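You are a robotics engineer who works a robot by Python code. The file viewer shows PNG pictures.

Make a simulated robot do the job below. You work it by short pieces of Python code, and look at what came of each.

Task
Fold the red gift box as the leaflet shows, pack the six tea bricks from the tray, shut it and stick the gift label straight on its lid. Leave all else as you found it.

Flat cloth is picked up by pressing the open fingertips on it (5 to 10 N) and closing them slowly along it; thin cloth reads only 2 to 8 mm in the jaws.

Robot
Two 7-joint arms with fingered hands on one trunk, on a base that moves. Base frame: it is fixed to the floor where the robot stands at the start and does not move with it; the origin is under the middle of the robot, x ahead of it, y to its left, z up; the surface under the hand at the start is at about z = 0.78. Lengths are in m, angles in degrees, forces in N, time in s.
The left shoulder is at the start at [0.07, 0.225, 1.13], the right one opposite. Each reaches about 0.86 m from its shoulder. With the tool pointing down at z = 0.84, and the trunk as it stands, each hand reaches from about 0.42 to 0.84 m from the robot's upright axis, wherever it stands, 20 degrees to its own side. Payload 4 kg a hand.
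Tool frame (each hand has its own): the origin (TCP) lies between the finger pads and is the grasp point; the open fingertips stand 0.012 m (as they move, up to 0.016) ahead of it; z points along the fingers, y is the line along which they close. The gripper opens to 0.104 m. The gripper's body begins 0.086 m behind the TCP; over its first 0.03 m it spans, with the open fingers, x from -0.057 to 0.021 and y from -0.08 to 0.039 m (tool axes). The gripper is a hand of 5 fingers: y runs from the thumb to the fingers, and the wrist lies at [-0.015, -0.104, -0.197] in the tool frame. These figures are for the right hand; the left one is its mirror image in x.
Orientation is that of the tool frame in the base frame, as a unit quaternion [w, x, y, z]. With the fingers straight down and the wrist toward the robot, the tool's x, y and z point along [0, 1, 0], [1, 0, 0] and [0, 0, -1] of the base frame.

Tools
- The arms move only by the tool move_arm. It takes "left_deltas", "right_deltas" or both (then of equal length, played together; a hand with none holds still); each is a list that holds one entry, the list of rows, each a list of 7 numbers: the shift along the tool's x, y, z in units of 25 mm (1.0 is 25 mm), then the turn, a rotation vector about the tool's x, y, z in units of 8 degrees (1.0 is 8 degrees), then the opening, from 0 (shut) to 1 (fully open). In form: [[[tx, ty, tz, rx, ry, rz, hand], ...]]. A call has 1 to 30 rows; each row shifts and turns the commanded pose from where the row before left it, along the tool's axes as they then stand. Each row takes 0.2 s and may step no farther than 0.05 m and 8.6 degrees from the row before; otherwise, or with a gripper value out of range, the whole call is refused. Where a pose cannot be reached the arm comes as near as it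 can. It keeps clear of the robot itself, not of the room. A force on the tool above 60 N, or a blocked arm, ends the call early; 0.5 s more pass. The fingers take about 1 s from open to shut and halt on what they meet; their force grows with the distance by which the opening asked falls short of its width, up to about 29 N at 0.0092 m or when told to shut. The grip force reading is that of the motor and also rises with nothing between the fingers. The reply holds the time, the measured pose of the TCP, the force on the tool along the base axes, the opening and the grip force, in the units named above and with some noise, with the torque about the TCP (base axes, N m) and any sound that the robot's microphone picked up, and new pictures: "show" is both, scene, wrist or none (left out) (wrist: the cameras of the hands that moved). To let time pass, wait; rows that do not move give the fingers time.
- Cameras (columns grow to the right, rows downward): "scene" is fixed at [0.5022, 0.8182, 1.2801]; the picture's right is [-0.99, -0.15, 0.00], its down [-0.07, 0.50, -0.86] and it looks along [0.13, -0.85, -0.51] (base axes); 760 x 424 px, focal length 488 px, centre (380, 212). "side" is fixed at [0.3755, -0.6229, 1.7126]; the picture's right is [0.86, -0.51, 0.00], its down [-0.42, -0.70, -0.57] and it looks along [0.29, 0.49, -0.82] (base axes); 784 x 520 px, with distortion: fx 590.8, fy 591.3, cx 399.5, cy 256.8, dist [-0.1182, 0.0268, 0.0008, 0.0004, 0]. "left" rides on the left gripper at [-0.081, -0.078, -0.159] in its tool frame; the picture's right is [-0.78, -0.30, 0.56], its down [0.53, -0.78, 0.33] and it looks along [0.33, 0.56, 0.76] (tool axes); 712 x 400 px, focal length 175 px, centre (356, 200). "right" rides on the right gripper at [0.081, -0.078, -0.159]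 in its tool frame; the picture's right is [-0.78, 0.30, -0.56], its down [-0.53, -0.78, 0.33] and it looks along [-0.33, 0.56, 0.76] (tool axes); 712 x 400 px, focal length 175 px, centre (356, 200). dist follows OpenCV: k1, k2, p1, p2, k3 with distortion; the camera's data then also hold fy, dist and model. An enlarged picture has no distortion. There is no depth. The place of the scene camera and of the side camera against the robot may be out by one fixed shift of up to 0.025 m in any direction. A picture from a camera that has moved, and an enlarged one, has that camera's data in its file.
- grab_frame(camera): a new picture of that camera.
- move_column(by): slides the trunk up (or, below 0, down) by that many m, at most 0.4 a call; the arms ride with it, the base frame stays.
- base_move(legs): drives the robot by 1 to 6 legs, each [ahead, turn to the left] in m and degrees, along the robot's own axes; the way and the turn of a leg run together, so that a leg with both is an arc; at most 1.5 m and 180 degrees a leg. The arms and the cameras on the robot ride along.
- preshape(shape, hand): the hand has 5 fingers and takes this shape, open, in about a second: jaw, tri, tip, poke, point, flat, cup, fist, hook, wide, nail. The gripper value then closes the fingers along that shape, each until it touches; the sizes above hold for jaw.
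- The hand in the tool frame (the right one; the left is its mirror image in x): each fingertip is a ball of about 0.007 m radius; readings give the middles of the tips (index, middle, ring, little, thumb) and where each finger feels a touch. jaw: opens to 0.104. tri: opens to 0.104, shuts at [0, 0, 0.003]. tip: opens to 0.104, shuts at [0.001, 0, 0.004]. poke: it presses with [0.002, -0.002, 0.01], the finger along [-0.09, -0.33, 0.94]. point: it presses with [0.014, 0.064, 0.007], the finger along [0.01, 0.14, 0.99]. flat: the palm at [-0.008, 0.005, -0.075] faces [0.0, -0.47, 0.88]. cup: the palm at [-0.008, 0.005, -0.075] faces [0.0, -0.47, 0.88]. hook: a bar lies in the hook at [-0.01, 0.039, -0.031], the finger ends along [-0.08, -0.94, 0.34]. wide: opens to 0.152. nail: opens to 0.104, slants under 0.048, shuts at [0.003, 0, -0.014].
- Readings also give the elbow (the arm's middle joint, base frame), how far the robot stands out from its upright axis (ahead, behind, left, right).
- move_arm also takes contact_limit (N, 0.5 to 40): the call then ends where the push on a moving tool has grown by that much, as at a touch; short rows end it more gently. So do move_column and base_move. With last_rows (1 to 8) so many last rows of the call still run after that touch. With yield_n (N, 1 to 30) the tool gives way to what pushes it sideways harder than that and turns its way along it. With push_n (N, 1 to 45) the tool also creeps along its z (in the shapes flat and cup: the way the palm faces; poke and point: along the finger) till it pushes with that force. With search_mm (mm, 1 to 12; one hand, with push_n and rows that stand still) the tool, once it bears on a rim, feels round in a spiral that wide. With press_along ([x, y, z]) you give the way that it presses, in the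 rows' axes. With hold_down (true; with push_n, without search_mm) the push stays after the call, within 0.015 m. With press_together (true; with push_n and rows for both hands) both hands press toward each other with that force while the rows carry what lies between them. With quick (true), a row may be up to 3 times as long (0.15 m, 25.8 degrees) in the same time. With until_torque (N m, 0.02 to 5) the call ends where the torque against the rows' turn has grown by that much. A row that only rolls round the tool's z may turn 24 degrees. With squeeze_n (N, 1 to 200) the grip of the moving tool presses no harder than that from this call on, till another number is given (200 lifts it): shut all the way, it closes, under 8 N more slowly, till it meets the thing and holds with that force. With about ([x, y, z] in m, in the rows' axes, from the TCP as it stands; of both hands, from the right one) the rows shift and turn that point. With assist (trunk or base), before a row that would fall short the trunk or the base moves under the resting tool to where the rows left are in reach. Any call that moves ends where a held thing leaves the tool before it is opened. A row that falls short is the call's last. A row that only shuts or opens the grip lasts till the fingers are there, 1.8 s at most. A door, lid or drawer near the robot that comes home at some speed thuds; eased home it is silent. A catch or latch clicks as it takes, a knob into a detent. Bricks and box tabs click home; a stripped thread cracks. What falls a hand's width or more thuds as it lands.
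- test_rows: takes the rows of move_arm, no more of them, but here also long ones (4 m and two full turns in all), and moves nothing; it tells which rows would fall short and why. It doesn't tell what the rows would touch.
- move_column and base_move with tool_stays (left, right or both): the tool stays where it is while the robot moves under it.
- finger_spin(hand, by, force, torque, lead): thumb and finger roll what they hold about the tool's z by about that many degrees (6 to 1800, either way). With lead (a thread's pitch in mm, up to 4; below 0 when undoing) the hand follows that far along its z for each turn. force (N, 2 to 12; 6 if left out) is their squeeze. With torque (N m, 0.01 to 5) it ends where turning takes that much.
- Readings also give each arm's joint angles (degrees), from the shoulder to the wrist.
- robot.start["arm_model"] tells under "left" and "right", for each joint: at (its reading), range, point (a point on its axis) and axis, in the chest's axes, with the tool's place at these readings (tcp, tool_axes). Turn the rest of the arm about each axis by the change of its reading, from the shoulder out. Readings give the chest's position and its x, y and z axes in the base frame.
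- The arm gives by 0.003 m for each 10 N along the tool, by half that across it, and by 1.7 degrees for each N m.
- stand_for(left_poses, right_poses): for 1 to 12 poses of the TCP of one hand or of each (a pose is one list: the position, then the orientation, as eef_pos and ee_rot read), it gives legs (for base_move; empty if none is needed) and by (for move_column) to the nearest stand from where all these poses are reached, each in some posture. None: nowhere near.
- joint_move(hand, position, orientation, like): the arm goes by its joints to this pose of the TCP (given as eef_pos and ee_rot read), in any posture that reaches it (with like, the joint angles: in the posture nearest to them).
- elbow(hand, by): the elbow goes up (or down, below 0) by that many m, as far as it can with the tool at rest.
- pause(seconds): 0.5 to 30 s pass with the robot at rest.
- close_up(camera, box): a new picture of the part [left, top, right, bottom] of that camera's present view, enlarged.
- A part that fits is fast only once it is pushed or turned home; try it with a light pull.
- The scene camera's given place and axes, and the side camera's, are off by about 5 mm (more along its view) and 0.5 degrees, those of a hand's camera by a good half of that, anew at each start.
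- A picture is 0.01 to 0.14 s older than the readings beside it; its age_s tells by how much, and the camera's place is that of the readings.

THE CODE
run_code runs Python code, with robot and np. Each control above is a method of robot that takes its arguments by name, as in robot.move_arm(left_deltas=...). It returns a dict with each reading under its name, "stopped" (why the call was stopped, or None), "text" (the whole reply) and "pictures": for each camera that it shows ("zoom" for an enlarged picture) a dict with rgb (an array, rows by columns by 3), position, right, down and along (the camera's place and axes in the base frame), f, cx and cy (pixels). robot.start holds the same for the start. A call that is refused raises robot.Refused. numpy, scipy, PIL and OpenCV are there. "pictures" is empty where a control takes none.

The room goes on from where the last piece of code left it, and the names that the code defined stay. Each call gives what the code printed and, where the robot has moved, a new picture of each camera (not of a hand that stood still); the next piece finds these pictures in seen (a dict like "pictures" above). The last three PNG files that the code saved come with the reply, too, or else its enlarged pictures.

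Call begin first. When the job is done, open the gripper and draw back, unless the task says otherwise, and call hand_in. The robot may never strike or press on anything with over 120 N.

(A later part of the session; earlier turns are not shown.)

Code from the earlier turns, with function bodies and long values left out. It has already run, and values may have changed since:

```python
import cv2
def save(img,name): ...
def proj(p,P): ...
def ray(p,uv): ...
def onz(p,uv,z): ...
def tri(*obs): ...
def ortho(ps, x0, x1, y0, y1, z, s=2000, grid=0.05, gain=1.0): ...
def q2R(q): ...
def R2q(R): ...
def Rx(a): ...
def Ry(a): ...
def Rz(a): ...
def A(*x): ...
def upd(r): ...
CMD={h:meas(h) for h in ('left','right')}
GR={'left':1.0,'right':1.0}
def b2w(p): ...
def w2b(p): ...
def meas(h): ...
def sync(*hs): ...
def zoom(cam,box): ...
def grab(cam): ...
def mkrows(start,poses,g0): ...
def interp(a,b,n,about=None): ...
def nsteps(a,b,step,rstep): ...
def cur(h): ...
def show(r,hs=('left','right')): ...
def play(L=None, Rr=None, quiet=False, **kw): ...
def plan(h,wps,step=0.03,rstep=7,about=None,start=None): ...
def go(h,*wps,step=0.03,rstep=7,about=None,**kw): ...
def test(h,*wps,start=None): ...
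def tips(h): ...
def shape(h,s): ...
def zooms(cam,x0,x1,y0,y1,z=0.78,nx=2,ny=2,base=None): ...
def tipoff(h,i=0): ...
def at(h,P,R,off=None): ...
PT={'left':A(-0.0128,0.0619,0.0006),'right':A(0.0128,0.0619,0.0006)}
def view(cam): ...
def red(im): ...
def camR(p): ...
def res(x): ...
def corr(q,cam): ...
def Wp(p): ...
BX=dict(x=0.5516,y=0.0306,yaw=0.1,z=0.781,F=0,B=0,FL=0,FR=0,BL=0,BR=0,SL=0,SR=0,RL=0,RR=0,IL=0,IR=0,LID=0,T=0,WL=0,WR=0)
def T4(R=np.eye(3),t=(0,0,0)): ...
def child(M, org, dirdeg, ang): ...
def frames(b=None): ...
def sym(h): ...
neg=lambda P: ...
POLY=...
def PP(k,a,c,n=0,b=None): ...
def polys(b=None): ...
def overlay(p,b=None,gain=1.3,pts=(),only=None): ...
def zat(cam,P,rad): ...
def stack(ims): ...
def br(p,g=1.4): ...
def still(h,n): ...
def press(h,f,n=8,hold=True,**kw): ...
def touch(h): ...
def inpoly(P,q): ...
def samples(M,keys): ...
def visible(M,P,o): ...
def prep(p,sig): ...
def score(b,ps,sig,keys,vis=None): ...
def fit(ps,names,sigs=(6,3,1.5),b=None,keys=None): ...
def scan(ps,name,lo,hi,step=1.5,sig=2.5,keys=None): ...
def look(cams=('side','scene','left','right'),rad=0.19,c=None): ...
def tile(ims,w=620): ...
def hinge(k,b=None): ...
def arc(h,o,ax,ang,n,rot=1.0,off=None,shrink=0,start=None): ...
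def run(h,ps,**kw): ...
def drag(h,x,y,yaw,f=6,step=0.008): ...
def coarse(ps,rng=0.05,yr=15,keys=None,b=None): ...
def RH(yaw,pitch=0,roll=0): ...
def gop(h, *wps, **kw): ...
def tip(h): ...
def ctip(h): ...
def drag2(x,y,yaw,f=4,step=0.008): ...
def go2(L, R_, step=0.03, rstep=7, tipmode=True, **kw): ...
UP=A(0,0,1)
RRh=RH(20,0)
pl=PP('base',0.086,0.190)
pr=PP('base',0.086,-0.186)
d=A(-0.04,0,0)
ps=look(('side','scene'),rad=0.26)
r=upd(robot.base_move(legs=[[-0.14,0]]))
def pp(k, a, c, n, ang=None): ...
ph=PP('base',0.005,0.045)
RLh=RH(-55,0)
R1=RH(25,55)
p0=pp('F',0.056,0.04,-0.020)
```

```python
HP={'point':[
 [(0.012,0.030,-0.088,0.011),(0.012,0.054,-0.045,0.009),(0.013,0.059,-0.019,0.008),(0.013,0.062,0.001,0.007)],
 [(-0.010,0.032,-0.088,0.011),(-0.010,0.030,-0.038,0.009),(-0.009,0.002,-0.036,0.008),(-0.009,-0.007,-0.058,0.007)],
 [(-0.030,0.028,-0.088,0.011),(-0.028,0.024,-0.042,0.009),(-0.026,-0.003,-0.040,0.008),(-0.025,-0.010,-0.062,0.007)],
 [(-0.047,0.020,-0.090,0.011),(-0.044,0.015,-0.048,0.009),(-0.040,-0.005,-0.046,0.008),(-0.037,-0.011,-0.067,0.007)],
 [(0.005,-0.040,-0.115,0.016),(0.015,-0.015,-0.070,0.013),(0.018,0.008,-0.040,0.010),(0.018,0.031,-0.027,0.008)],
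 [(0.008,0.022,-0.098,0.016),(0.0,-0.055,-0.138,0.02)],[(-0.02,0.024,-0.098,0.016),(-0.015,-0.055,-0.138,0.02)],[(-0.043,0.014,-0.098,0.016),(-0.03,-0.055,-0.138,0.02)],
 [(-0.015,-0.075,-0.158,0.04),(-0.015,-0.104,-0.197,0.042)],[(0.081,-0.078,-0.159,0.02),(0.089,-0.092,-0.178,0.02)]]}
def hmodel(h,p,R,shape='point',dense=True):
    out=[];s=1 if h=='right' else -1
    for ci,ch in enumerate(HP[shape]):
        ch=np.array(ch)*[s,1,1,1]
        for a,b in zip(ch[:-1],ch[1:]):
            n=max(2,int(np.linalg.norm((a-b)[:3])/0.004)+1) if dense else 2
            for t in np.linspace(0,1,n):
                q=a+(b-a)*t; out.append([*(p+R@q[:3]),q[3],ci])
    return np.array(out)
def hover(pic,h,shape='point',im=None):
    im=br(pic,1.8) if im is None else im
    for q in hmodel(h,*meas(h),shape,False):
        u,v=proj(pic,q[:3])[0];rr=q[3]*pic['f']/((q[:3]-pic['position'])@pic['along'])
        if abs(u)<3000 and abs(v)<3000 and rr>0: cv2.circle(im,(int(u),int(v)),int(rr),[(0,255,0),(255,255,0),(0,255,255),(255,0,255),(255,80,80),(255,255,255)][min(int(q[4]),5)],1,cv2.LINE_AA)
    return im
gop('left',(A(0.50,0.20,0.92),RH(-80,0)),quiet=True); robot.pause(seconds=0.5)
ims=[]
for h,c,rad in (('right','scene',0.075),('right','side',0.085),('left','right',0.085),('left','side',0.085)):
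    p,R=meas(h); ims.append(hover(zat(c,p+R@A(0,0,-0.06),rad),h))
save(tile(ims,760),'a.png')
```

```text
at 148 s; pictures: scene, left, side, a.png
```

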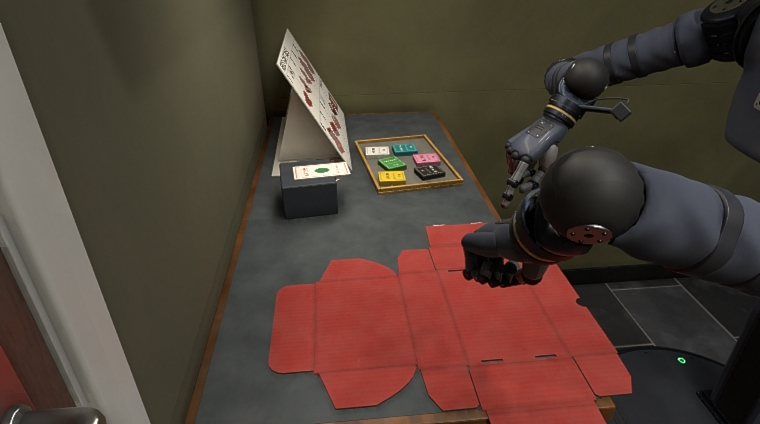

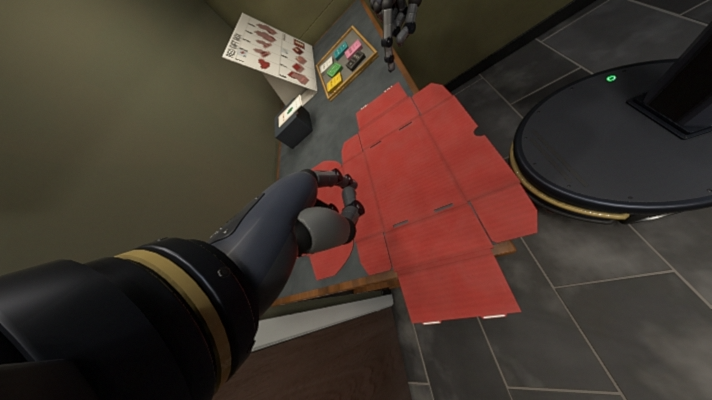

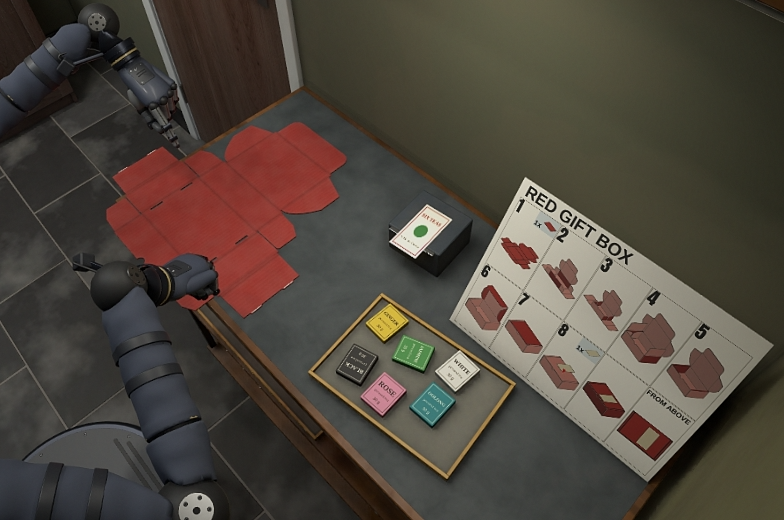

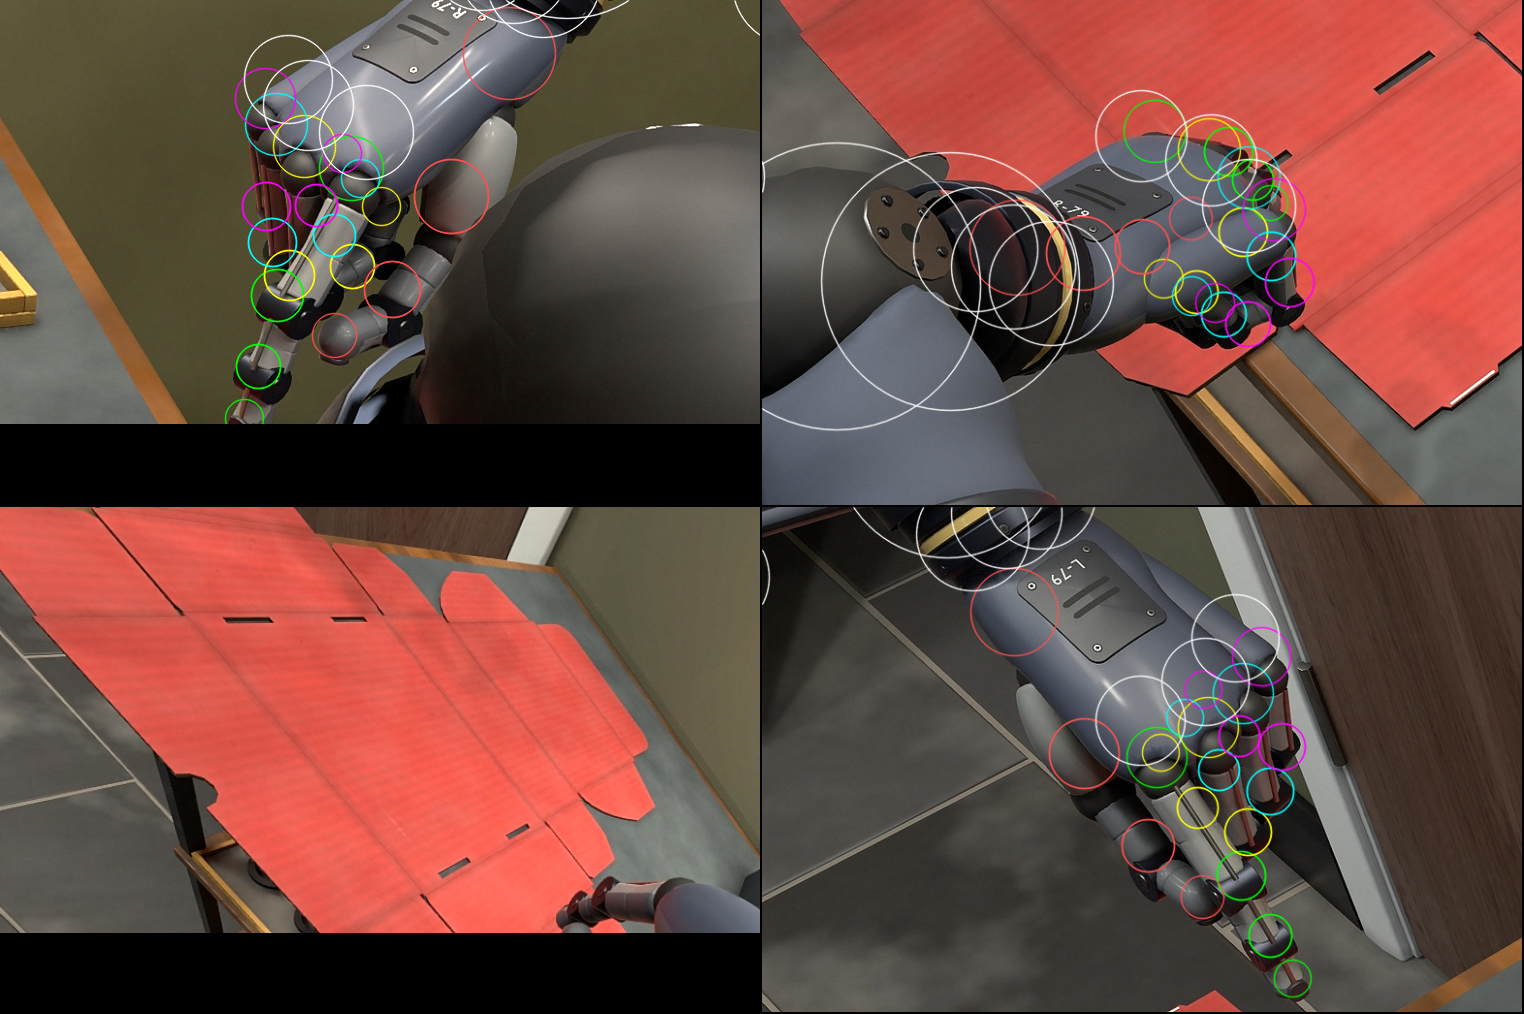

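```python
HP['point'][4]=[(0.005,-0.040,-0.105,0.015),(0.014,-0.024,-0.060,0.013),(0.018,0.003,-0.031,0.010),(0.018,0.031,-0.027,0.008)]
HP['point'][0][0]=(0.012,0.030,-0.083,0.011)
def pdist(k,M,Q):
    Mi=np.linalg.inv(M[k]);a=Q@Mi[:3,:3].T+Mi[:3,3];P=np.array(POLY[k]);d2=np.full(len(Q),1e9)
    for u,v in zip(P,np.roll(P,-1,0)):
        e=v-u;L=e@e
        if L<1e-12: continue
        t=np.clip(((a[:,:2]-u)@e)/L,0,1);d2=np.minimum(d2,((a[:,:2]-u-t[:,None]*e)**2).sum(1))
    d2[inpoly(P,a[:,:2])]=0
    return np.sqrt(d2+a[:,2]**2)-0.001
NM=['idx','mid','ring','lit','thumb','palm','palm','palm','wrist','cam']
def clear(h,p,R,b=None,shape='point',lim=0.010,skip_tip=True):
    H=hmodel(h,p,R,shape);M=frames(b);out={}
    tp=p+R@PT[h]; istip=(H[:,4]==0)&(np.linalg.norm(H[:,:3]-tp,axis=1)<0.006) if shape=='point' else np.zeros(len(H),bool)
    D={k:pdist(k,M,H[:,:3])-H[:,3] for k in POLY}
    dx=np.maximum(0.365-H[:,0],0);dy=np.maximum(H[:,1]-0.306,0);dz=np.maximum(np.maximum(H[:,2]-0.78,0.75-H[:,2]),0)
    D['table']=np.sqrt(dx**2+dy**2+dz**2)-H[:,3]; D['wall']=0.90-H[:,0]-H[:,3]
    for k,d in D.items():
        for m,t in ((~istip,''),(istip,'tip')):
            if not m.any() or (t and skip_tip): continue
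            i=np.where(m)[0][d[m].argmin()]
            if d[i]<lim: out[k+':'+(t or NM[int(H[i,4])])]=round(d[i]*1000,1).item()
    return out
def ctp(h,P,R,b=None,**kw): return clear(h,at(h,P,R,PT[h]),R,b,**kw)
def hold(h,P,R,f=10,hi=0.06):
    gop(h,(P+hi*UP,R),(P+0.014*UP,),quiet=True); r=press(h,f,n=10); return r
def sweep(h,k,a,c,angs,Rf,n=-0.008):
    return [(at(h,pp(k,a,c,n,x),Rf(x),PT[h]),Rf(x),GR[h]) for x in angs]
ph=PP('base',0.015,0.035); RLh=RH(-80,0)
Rf=lambda x: RH(25,np.interp(x,[0,70],[55,38]))
for x in (0,30,60,90,120):
    b={**BX,'F':x}; print(x,ctp('right',pp('F',0.056,0.04,-0.008,x),Rf(x),b),ctp('left',ph+0.008*UP,RLh,b))
hold('left',ph,RLh,10)
gop('right',(A(0.27,0.05,0.85),RH(25,40)),(p0+A(-0.045,-0.01,0),Rf(0)),(p0,),quiet=True)
r=run('right',sweep('right','F',0.056,0.04,list(range(-8,46,4))+[45]*5,Rf))
BX['F']=45
ps=look(('side','scene','left'),rad=0.15,c=PP('base',-0.05,0,0.02)); fit(ps,['x','y','yaw','F'])
save(tile([overlay(p) for p in ps]),'a.png')
```

```text
0 {'F:idx': -7.5} {'base:idx': 7.2, 'table:idx': 9.2}
30 {'F:idx': -1.9} {'base:idx': 7.2, 'table:idx': 9.2}
60 {'F:idx': 1.7} {'base:idx': 7.2, 'table:idx': 9.2}
90 {'F:idx': 4.7} {'base:idx': 7.2, 'table:idx': 9.2}
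120 {'F:idx': 6.7} {'base:idx': 7.2, 'table:idx': 9.2}
t=152.0 stopped=None
  l p=[0.4741 0.2192 0.7863] err=[ 0.8 -1.4 -9.3] 0.9deg F=[-0.4  3.3  8.9] op=0.0961 gf=0.0
  | left_mean force: [-0.79, 2.36, 6.63]
  | left_still pressing with: 10
  | left_touch: [[-0.0156, 0.0672, 0.0049], -, -, -, -]
  | right_mean force: [-0.05, -0.01, -0.19]
  | left joints allow a turn about the tool's z of: [40.0, -220.0]
Traceback (most recent call last):
  File "code29", line 36, in <module>
    r=run('right',sweep('right','F',0.056,0.04,list(range(-8,46,4))+[45]*5,Rf))
  File "code20", line 11, in run
    def run(h,ps,**kw): return play(ps if h=='left' else None,ps if h=='right' else None,**kw)
                               ~~~~^^^^^^^^^^^^^^^^^^^^^^^^^^^^^^^^^^^^^^^^^^^^^^^^^^^^^^^^^^^
  File "code6", line 56, in play
    r=upd(robot.move_arm(**args,**kw))
          ~~~~~~~~~~~~~~^^^^^^^^^^^^^
Refused: row 1 steps farther than a row can; nothing moved
at 156 s; pictures: scene, right, left, side
```

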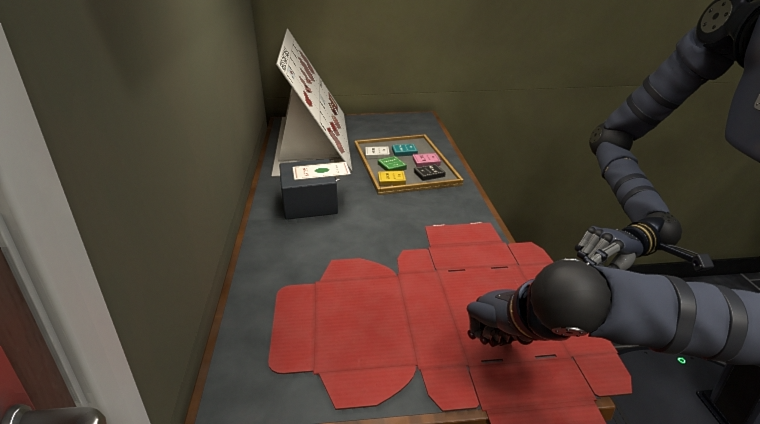

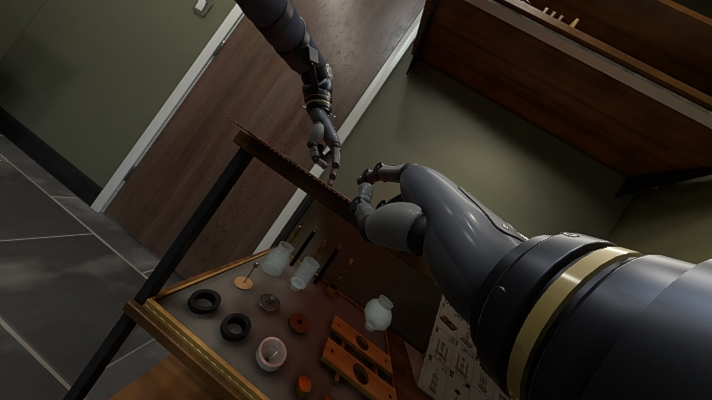

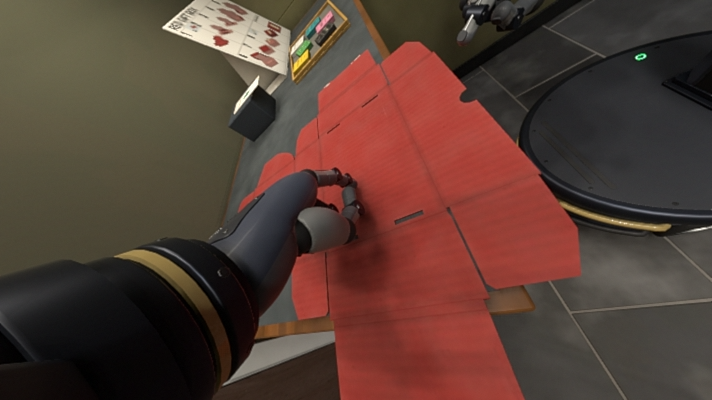

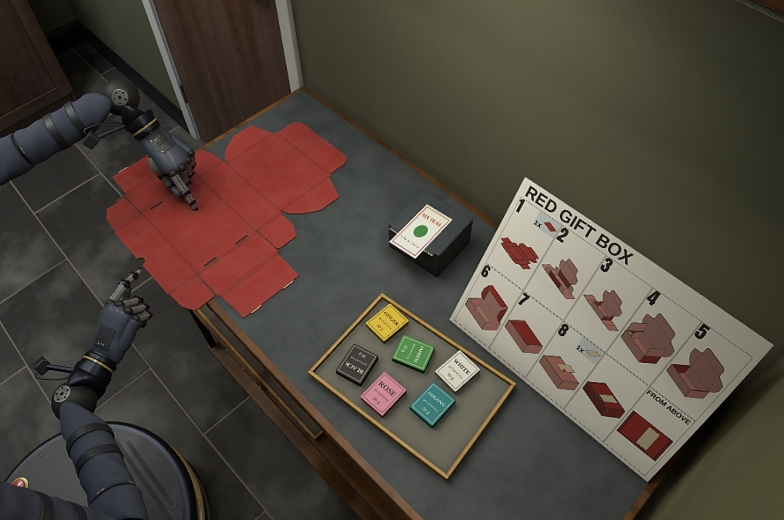

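```python
def gop(h,*wps,**kw):
    R=CMD[h][1];W=[]
    for w in wps:
        if len(w)>1 and w[1] is not None: R=w[1]
        W.append((at(h,w[0],R,PT[h]),R))
    return go(h,*W,about=PT[h],**kw)
sync('right'); print(tip('right'),tip('left'))
gop('right',(p0+A(-0.045,-0.01,0),Rf(0)),(p0,),quiet=True); print(tip('right'),p0)
r=run('right',sweep('right','F',0.056,0.04,list(range(-8,46,4))+[45]*5,Rf))
BX['F']=45
ps=look(('side','scene','left'),rad=0.15,c=PP('base',-0.05,0,0.02)); fit(ps,['x','y','yaw','F'])
save(tile([overlay(p) for p in ps]),'a.png')
```

```text
[0.302  0.0747 0.8114] [0.4722 0.1548 0.7876]
[0.3275 0.082  0.7632] [0.3293 0.0816 0.761 ]
t=160.7 stopped=None
  r p=[0.3029 0.0507 0.7718] err=[-1.9 -0.4 -0.5] 0.4deg F=[-3.6 -1.  -2.5] op=0.0960 gf=0.0
  | left_mean force: [2.69, 2.34, 10.34]
  | left_still pressing with: 10
  | left_touch: [[-0.0173, 0.068, 0.004], -, -, -, -]
  | right_mean force: [-3.76, -2.11, -2.95]
  | right_touch: [[0.0112, 0.0702, -0.003], -, -, -, -]
  | right joints allow a turn about the tool's z of: [90.0, -130.0]
{'x': 0.4561, 'y': 0.1126, 'yaw': 3.0, 'F': 40.0}
at 161 s; pictures: scene, right, left, side, a.png
```

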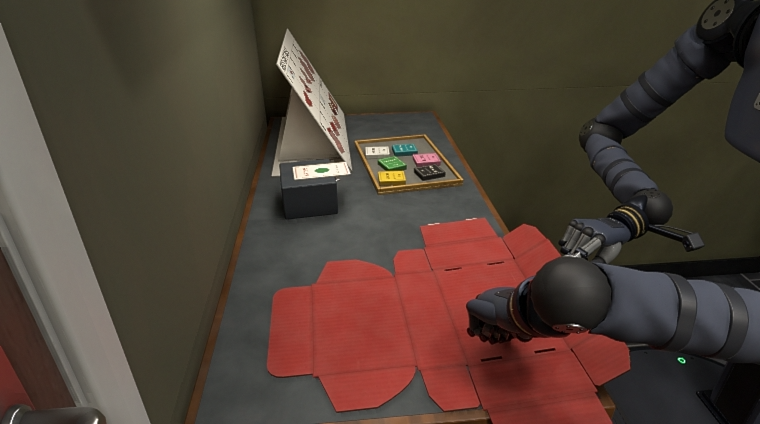

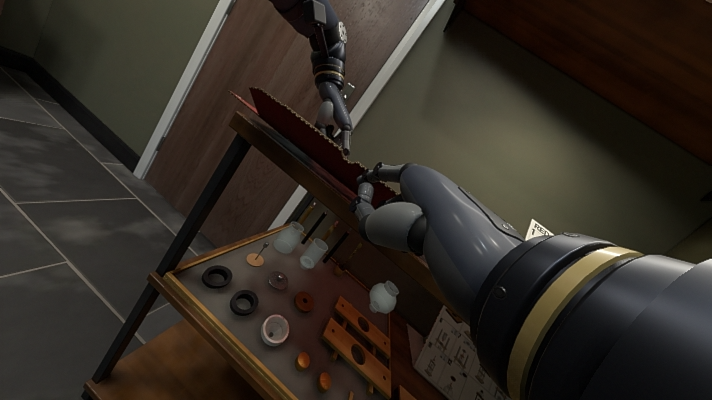

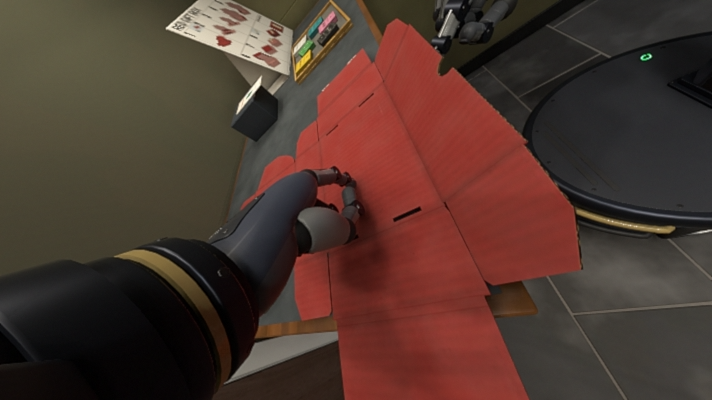

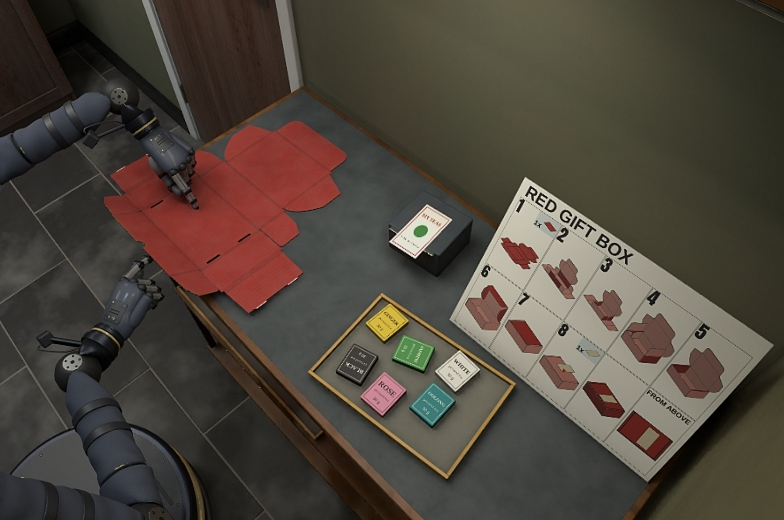

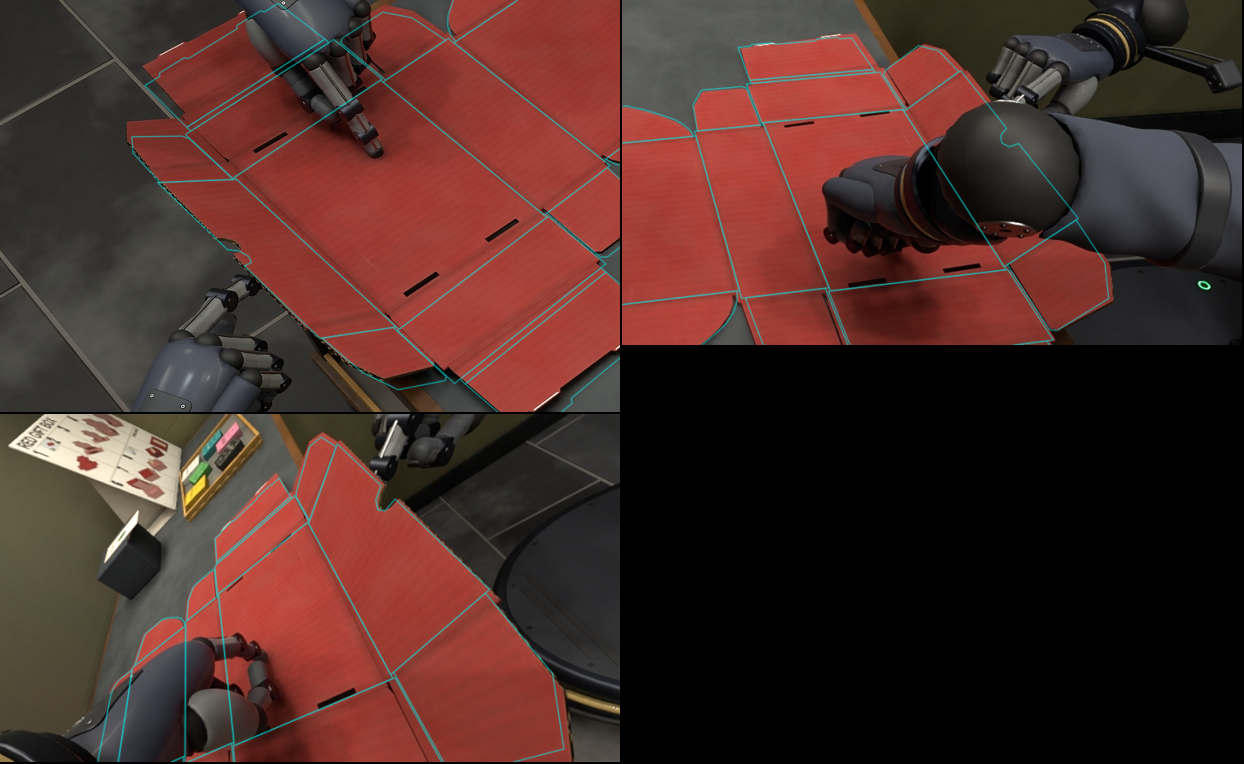

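```python
fit(ps,['x','y','z','pitch','yaw','F'],b=dict(BX,pitch=0,y=0.122))
gop('right',(ctip('right')+A(-0.04,0,-0.015),),step=0.01,quiet=True)
robot.pause(seconds=1)
BX.update(x=0.458,y=0.1224,yaw=2)
ps=look(('side','scene','left'),rad=0.15,c=PP('base',-0.05,0,0.02)); scan(ps,'F',0,50); fit(ps,['x','y','yaw','F'])
save(tile([overlay(p) for p in ps[:2]]),'a.png')
```

```text
{'x': 0.4594, 'y': 0.1175, 'z': 0.7882, 'pitch': 3.1, 'yaw': 1.9, 'F': 31.9}
{'x': 0.4564, 'y': 0.1213, 'yaw': 1.1, 'F': 10.7}
at 163 s; pictures: scene, right, side, a.png
```

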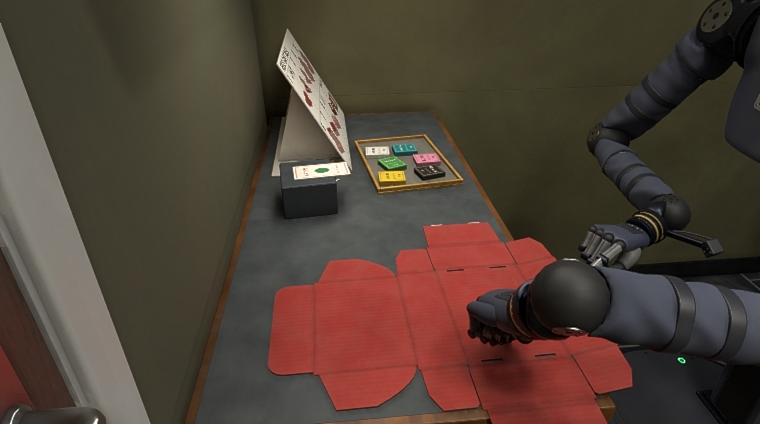

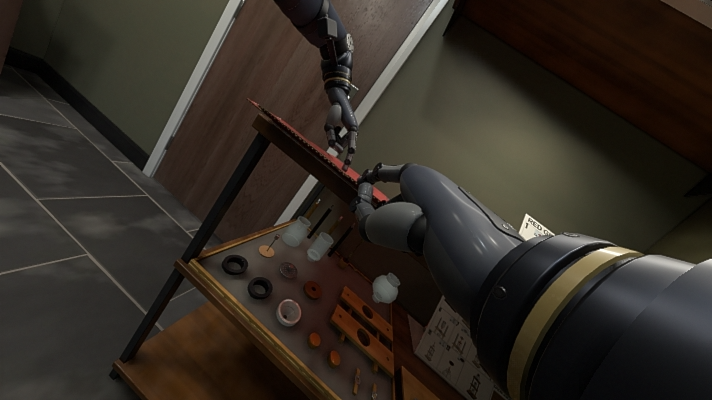

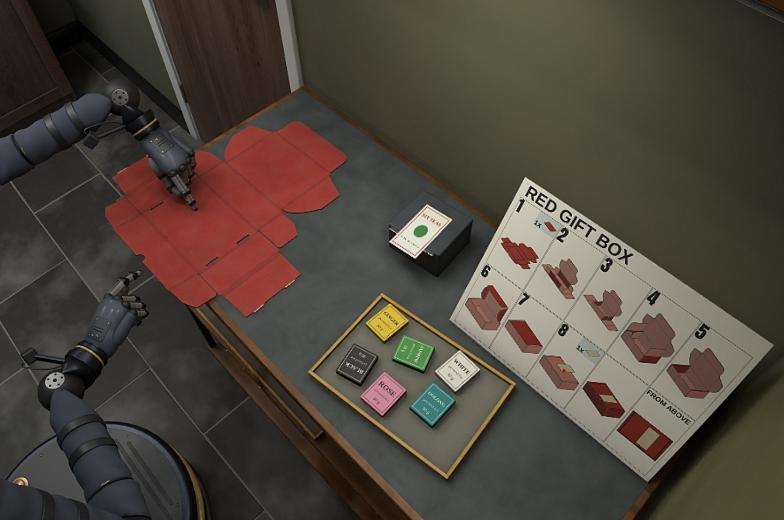

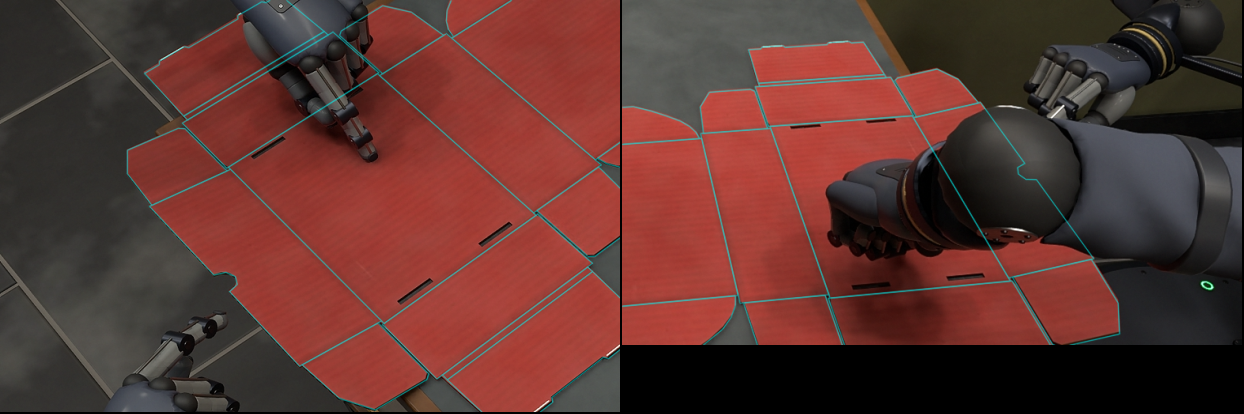

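```python
def unhold(h,dz=0.02):
    sync(h); gop(h,(ctip(h)+dz*UP,),quiet=True); sync(h)
unhold('left'); sync('right')
ph=PP('base',-0.008,-0.012); RLh=RH(-88,-6)
Rf=lambda x: RH(15,np.interp(x,[0,70],[55,38]))
for x in (90,120,135):
    b={**BX,'F':x}; print(x,ctp('right',pp('F',0.056,0.025,-0.008,x),Rf(x),b),ctp('left',ph+0.008*UP,RLh,b))
hold('left',ph,RLh,18,hi=0.03); press('left',18,n=5)
p0=pp('F',0.056,0.025,-0.010,-5)
gop('right',(p0+A(-0.045,-0.01,0),Rf(0)),(p0,),quiet=True)
r=run('right',sweep('right','F',0.056,0.025,list(range(0,61,5))+[60]*3,Rf))
r=run('right',sweep('right','F',0.056,0.025,list(range(65,106,5))+[105]*3,Rf))
BX['F']=100
ps=look(('side','scene','left'),rad=0.15,c=PP('base',-0.05,0,0.02)); scan(ps,'F',70,120);fit(ps,['x','y','yaw','F'])
gop('right',(ctip('right')+A(-0.05,0,0),),step=0.01,quiet=True)
robot.pause(seconds=1)
ps2=look(('side','scene','left'),rad=0.15,c=PP('base',-0.05,0,0.02)); im0=overlay(ps[0]); scan(ps2,'F',50,120);fit(ps2,['x','y','yaw','F'])
save(tile([im0,overlay(ps2[0])]),'a.png')
```

```text
90 {'F:idx': 5.0} {'base:idx': 7.3, 'table:idx': 9.3}
120 {'F:idx': 7.0} {'base:idx': 7.3, 'table:idx': 9.3}
135 {'F:idx': 7.2} {'base:idx': 7.3, 'F:thumb': -1.4, 'table:idx': 9.3}
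t=167.3 stopped=None
  l p=[0.4611 0.1715 0.7924] err=[ 1.9  0.4 -9.7] 2.3deg F=[-0.6  7.4 16.7] op=0.0000 gf=0.1
  | left_mean force: [-0.84, 4.52, 13.31]
  | left_still pressing with: 18
  | left_touch: [[-0.0158, 0.068, 0.0042], -, -, -, -]
  | right_mean force: [0.11, -0.11, -0.02]
  | left joints allow a turn about the tool's z of: [50.0, -180.0]
t=168.6 stopped=None
  l p=[0.4597 0.1724 0.7922] err=[-1.4  1.  -0.2] 0.1deg F=[-0.3  5.9 19.1] op=0.0959 gf=0.1
  | left_mean force: [-1.77, 5.67, 16.88]
  | left_still pressing with: 18
  | left_touch: [[-0.0149, 0.0668, 0.0046], -, -, -, -]
  | right_mean force: [0.09, 0.11, -0.15]
  | left joints allow a turn about the tool's z of: [50.0, -180.0]
t=173.7 stopped=None
  r p=[0.3078 0.0699 0.7866] err=[0.  0.2 0.8] 0.4deg F=[-1.8  0.3 -4.5] op=0.0000 gf=0.0
  | left_mean force: [-0.33, 4.48, 18.14]
  | left_still pressing with: 18
  | left_touch: [[-0.0157, 0.0679, 0.0051], -, -, -, -]
  | right_mean force: [-2.67, -1.66, -3.76]
  | right_touch: [[0.0099, 0.0696, 0.005], -, -, -, -]
  | right joints allow a turn about the tool's z of: [50.0, -130.0]
t=176.6 stopped=None
  r p=[0.3473 0.0712 0.8031] err=[-0.6  1.1  3.6] 0.4deg F=[-2.7 -0.8 -0.8] op=0.0000 gf=0.0
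  | left_mean force: [-0.25, 3.36, 17.52]
  | left_still pressing with: 18
  | left_touch: [[-0.0159, 0.0677, 0.0053], -, -, -, -]
  | right_mean force: [-3.92, -1.04, -2.58]
  | right_touch: [[0.0131, 0.0731, 0.0005], -, -, -, -]
  | right joints allow a turn about the tool's z of: [50.0, -120.0]
{'x': 0.4566, 'y': 0.1211, 'yaw': 1.0, 'F': 105.7}
{'x': 0.4571, 'y': 0.121, 'yaw': 1.0, 'F': 59.3}
at 179 s; pictures: scene, right, left, side, a.png
```

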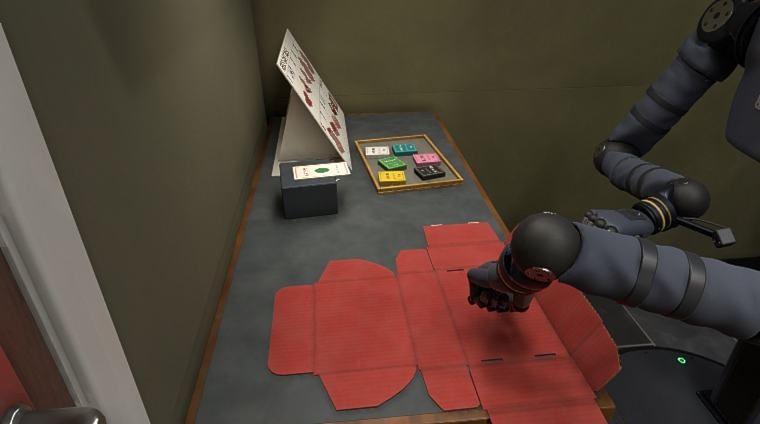

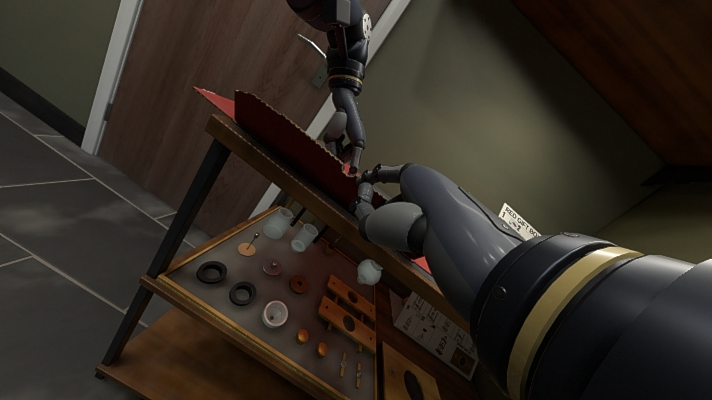

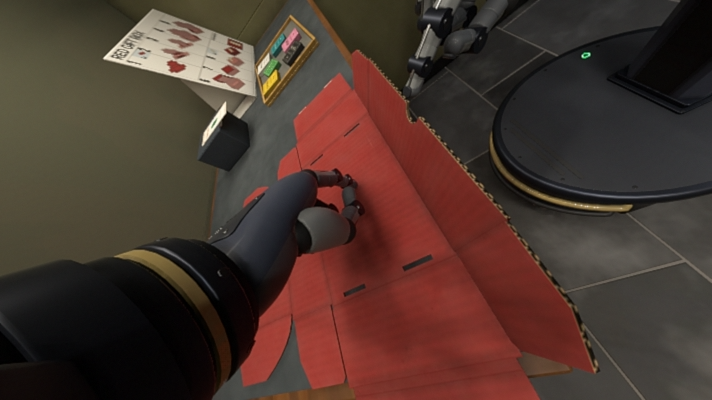

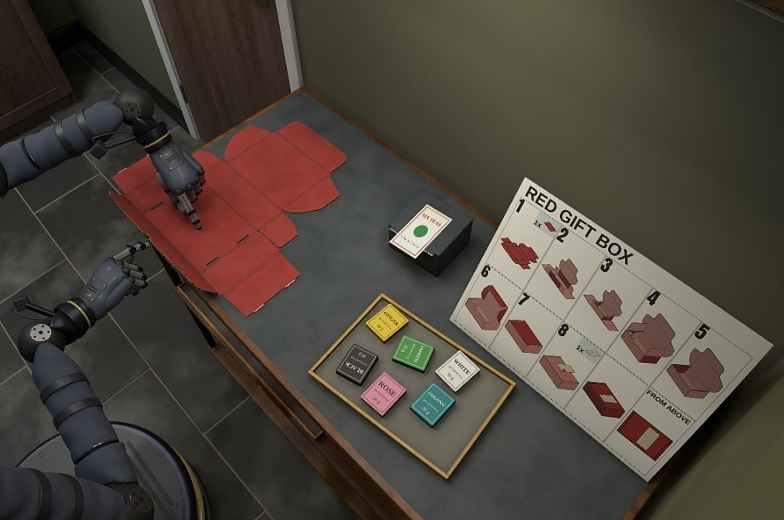

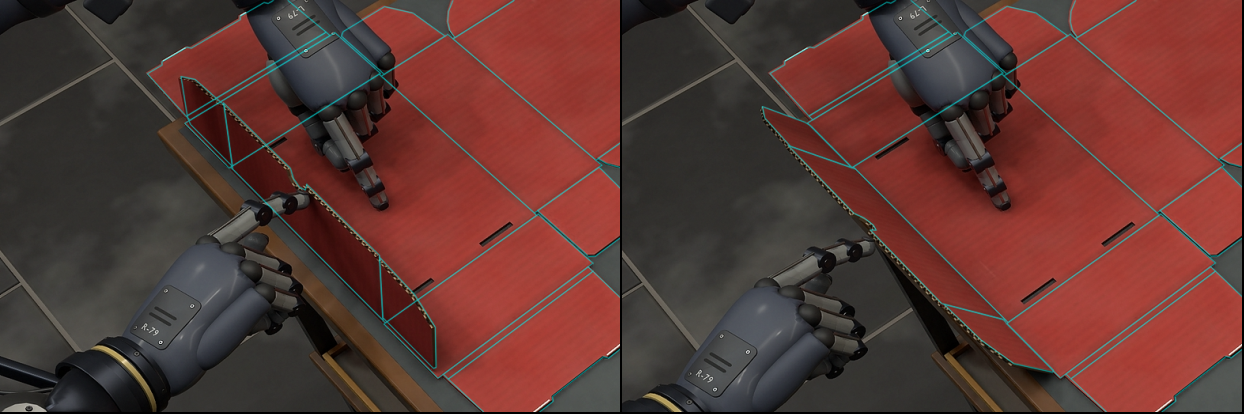

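```python
gop('right',(ctip('right')+A(-0.035,0,0),),step=0.01,quiet=True)
for w in (0.5,8):
    robot.pause(seconds=w)
    ps2=look(('side','scene','left'),rad=0.15,c=PP('base',-0.05,0,0.02)); scan(ps2,'F',30,90);fit(ps2,['x','y','yaw','F'])
save(tile([overlay(p) for p in ps2[:2]]),'a.png')
```

```text
{'x': 0.4571, 'y': 0.121, 'yaw': 1.0, 'F': 59.8}
{'x': 0.4569, 'y': 0.121, 'yaw': 1.0, 'F': 59.5}
at 189 s; pictures: scene, right, side, a.png
```

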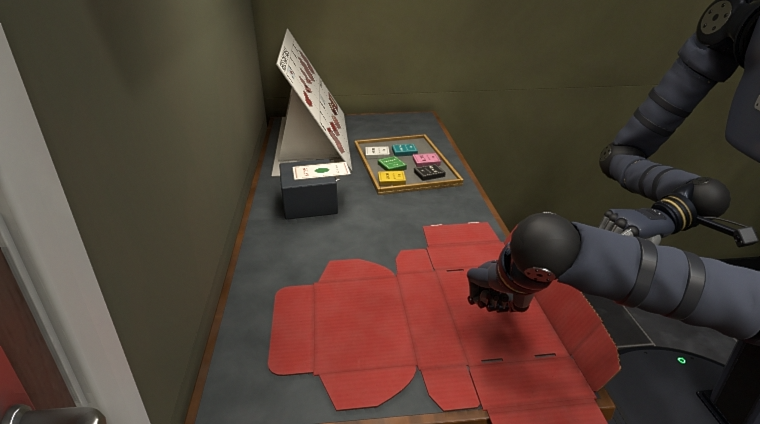

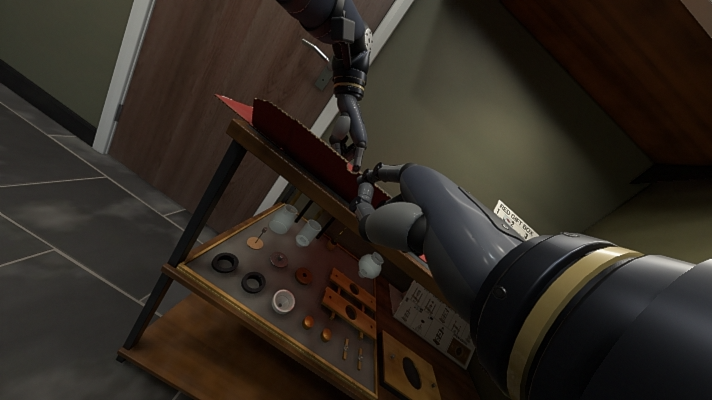

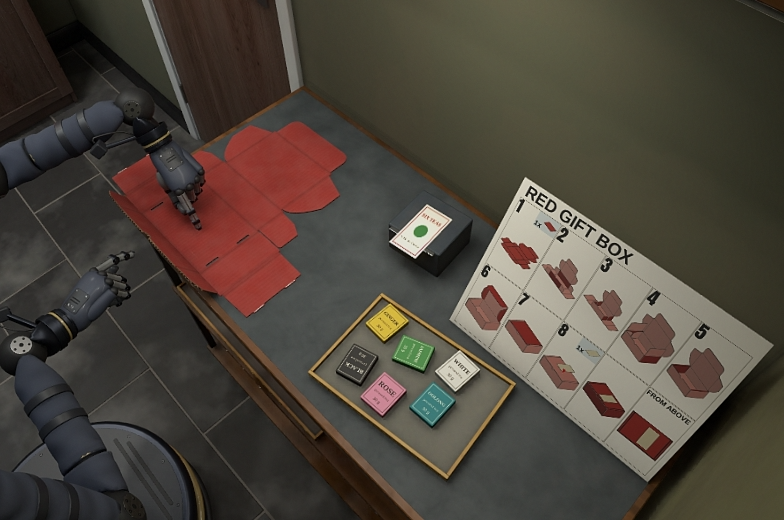

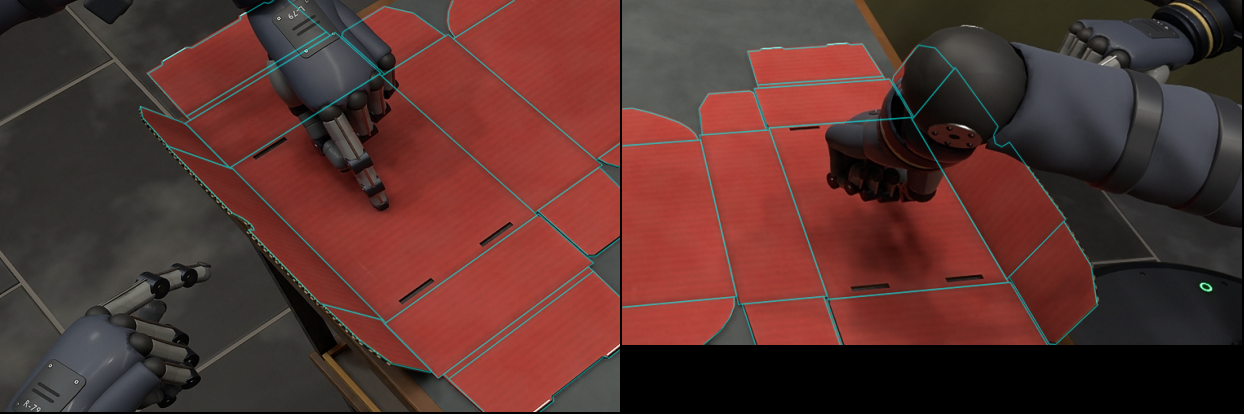

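```python
unhold('left'); sync('right')
ph=PP('base',0.030,-0.005); RLh=RH(-88,-6)
Rf=lambda x: RH(15,np.interp(x,[70,150],[35,10]))
for x in (90,120,135,150,160):
    b={**BX,'F':x}; print(x,ctp('right',pp('F',0.054,0.025,-0.008,x),Rf(x),b),ctp('left',ph+0.008*UP,RLh,b))
hold('left',ph,RLh,16,hi=0.03)
def foldF(top,dwell=4):
    a0=BX['F']-10
    gop('right',(pp('F',0.054,0.025,-0.008,a0),Rf(a0)),quiet=True)
    r=run('right',sweep('right','F',0.054,0.025,list(np.arange(a0+5,top,5))+[top]*dwell,Rf))
    BX['F']=top
    ps=look(('side','scene','left'),rad=0.15,c=PP('base',-0.05,0,0.02)); scan(ps,'F',top-20,top+15);fit(ps,['x','y','yaw','F']);im0=overlay(ps[0])
    r=run('right',sweep('right','F',0.054,0.025,list(np.arange(top-8,52,-8)),Rf),quiet=True)
    robot.pause(seconds=0.5)
    ps2=look(('side','scene','left'),rad=0.15,c=PP('base',-0.05,0,0.02));  scan(ps2,'F',50,120);fit(ps2,['x','y','yaw','F'])
    save(tile([im0,overlay(ps2[0])]),'a.png')
foldF(135)
```

```text
90 {'F:idx': 4.1} {'base:idx': 7.3, 'table:idx': 9.3}
120 {'F:idx': 6.0} {'base:idx': 7.3, 'table:idx': 9.3}
135 {'F:idx': 6.7} {'base:idx': 7.3, 'table:idx': 9.3}
150 {'F:idx': 7.1} {'base:idx': 7.3, 'table:idx': 9.3}
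160 {'F:idx': 7.3} {'base:idx': 7.3, 'table:idx': 9.3}
t=192.9 stopped=None
  l p=[0.497  0.1789 0.7943] err=[-0.6  0.4 -7.8] 1.6deg F=[-0.8  6.4 14.9] op=0.0960 gf=0.2
  | left_mean force: [-1.12, 4.25, 12.08]
  | left_still pressing with: 16
  | left_touch: [[-0.0157, 0.0669, 0.0049], -, -, -, -]
  | right_mean force: [-0.16, -0.05, 0.1]
  | left joints allow a turn about the tool's z of: [20.0, -200.0]
t=198.1 stopped=None
  r p=[0.3602 0.0677 0.8113] err=[-3.4  0.3  1.6] 0.7deg F=[-5.6 -0.9 -0.3] op=0.0000 gf=0.1
  | left_mean force: [-0.47, 3.7, 15.98]
  | left_still pressing with: 16
  | left_touch: [[-0.0166, 0.0681, 0.0045], -, -, -, -]
  | right_mean force: [-4.84, -2.02, 0.82]
  | right_touch: [[0.0098, 0.0684, 0.005], -, -, -, -]
  | right joints allow a turn about the tool's z of: [50.0, -240.0]
{'x': 0.4555, 'y': 0.12, 'yaw': 1.1, 'F': 134.0}
{'x': 0.4563, 'y': 0.1201, 'yaw': 1.2, 'F': 90.3}
at 202 s; pictures: scene, right, left, side, a.png
```

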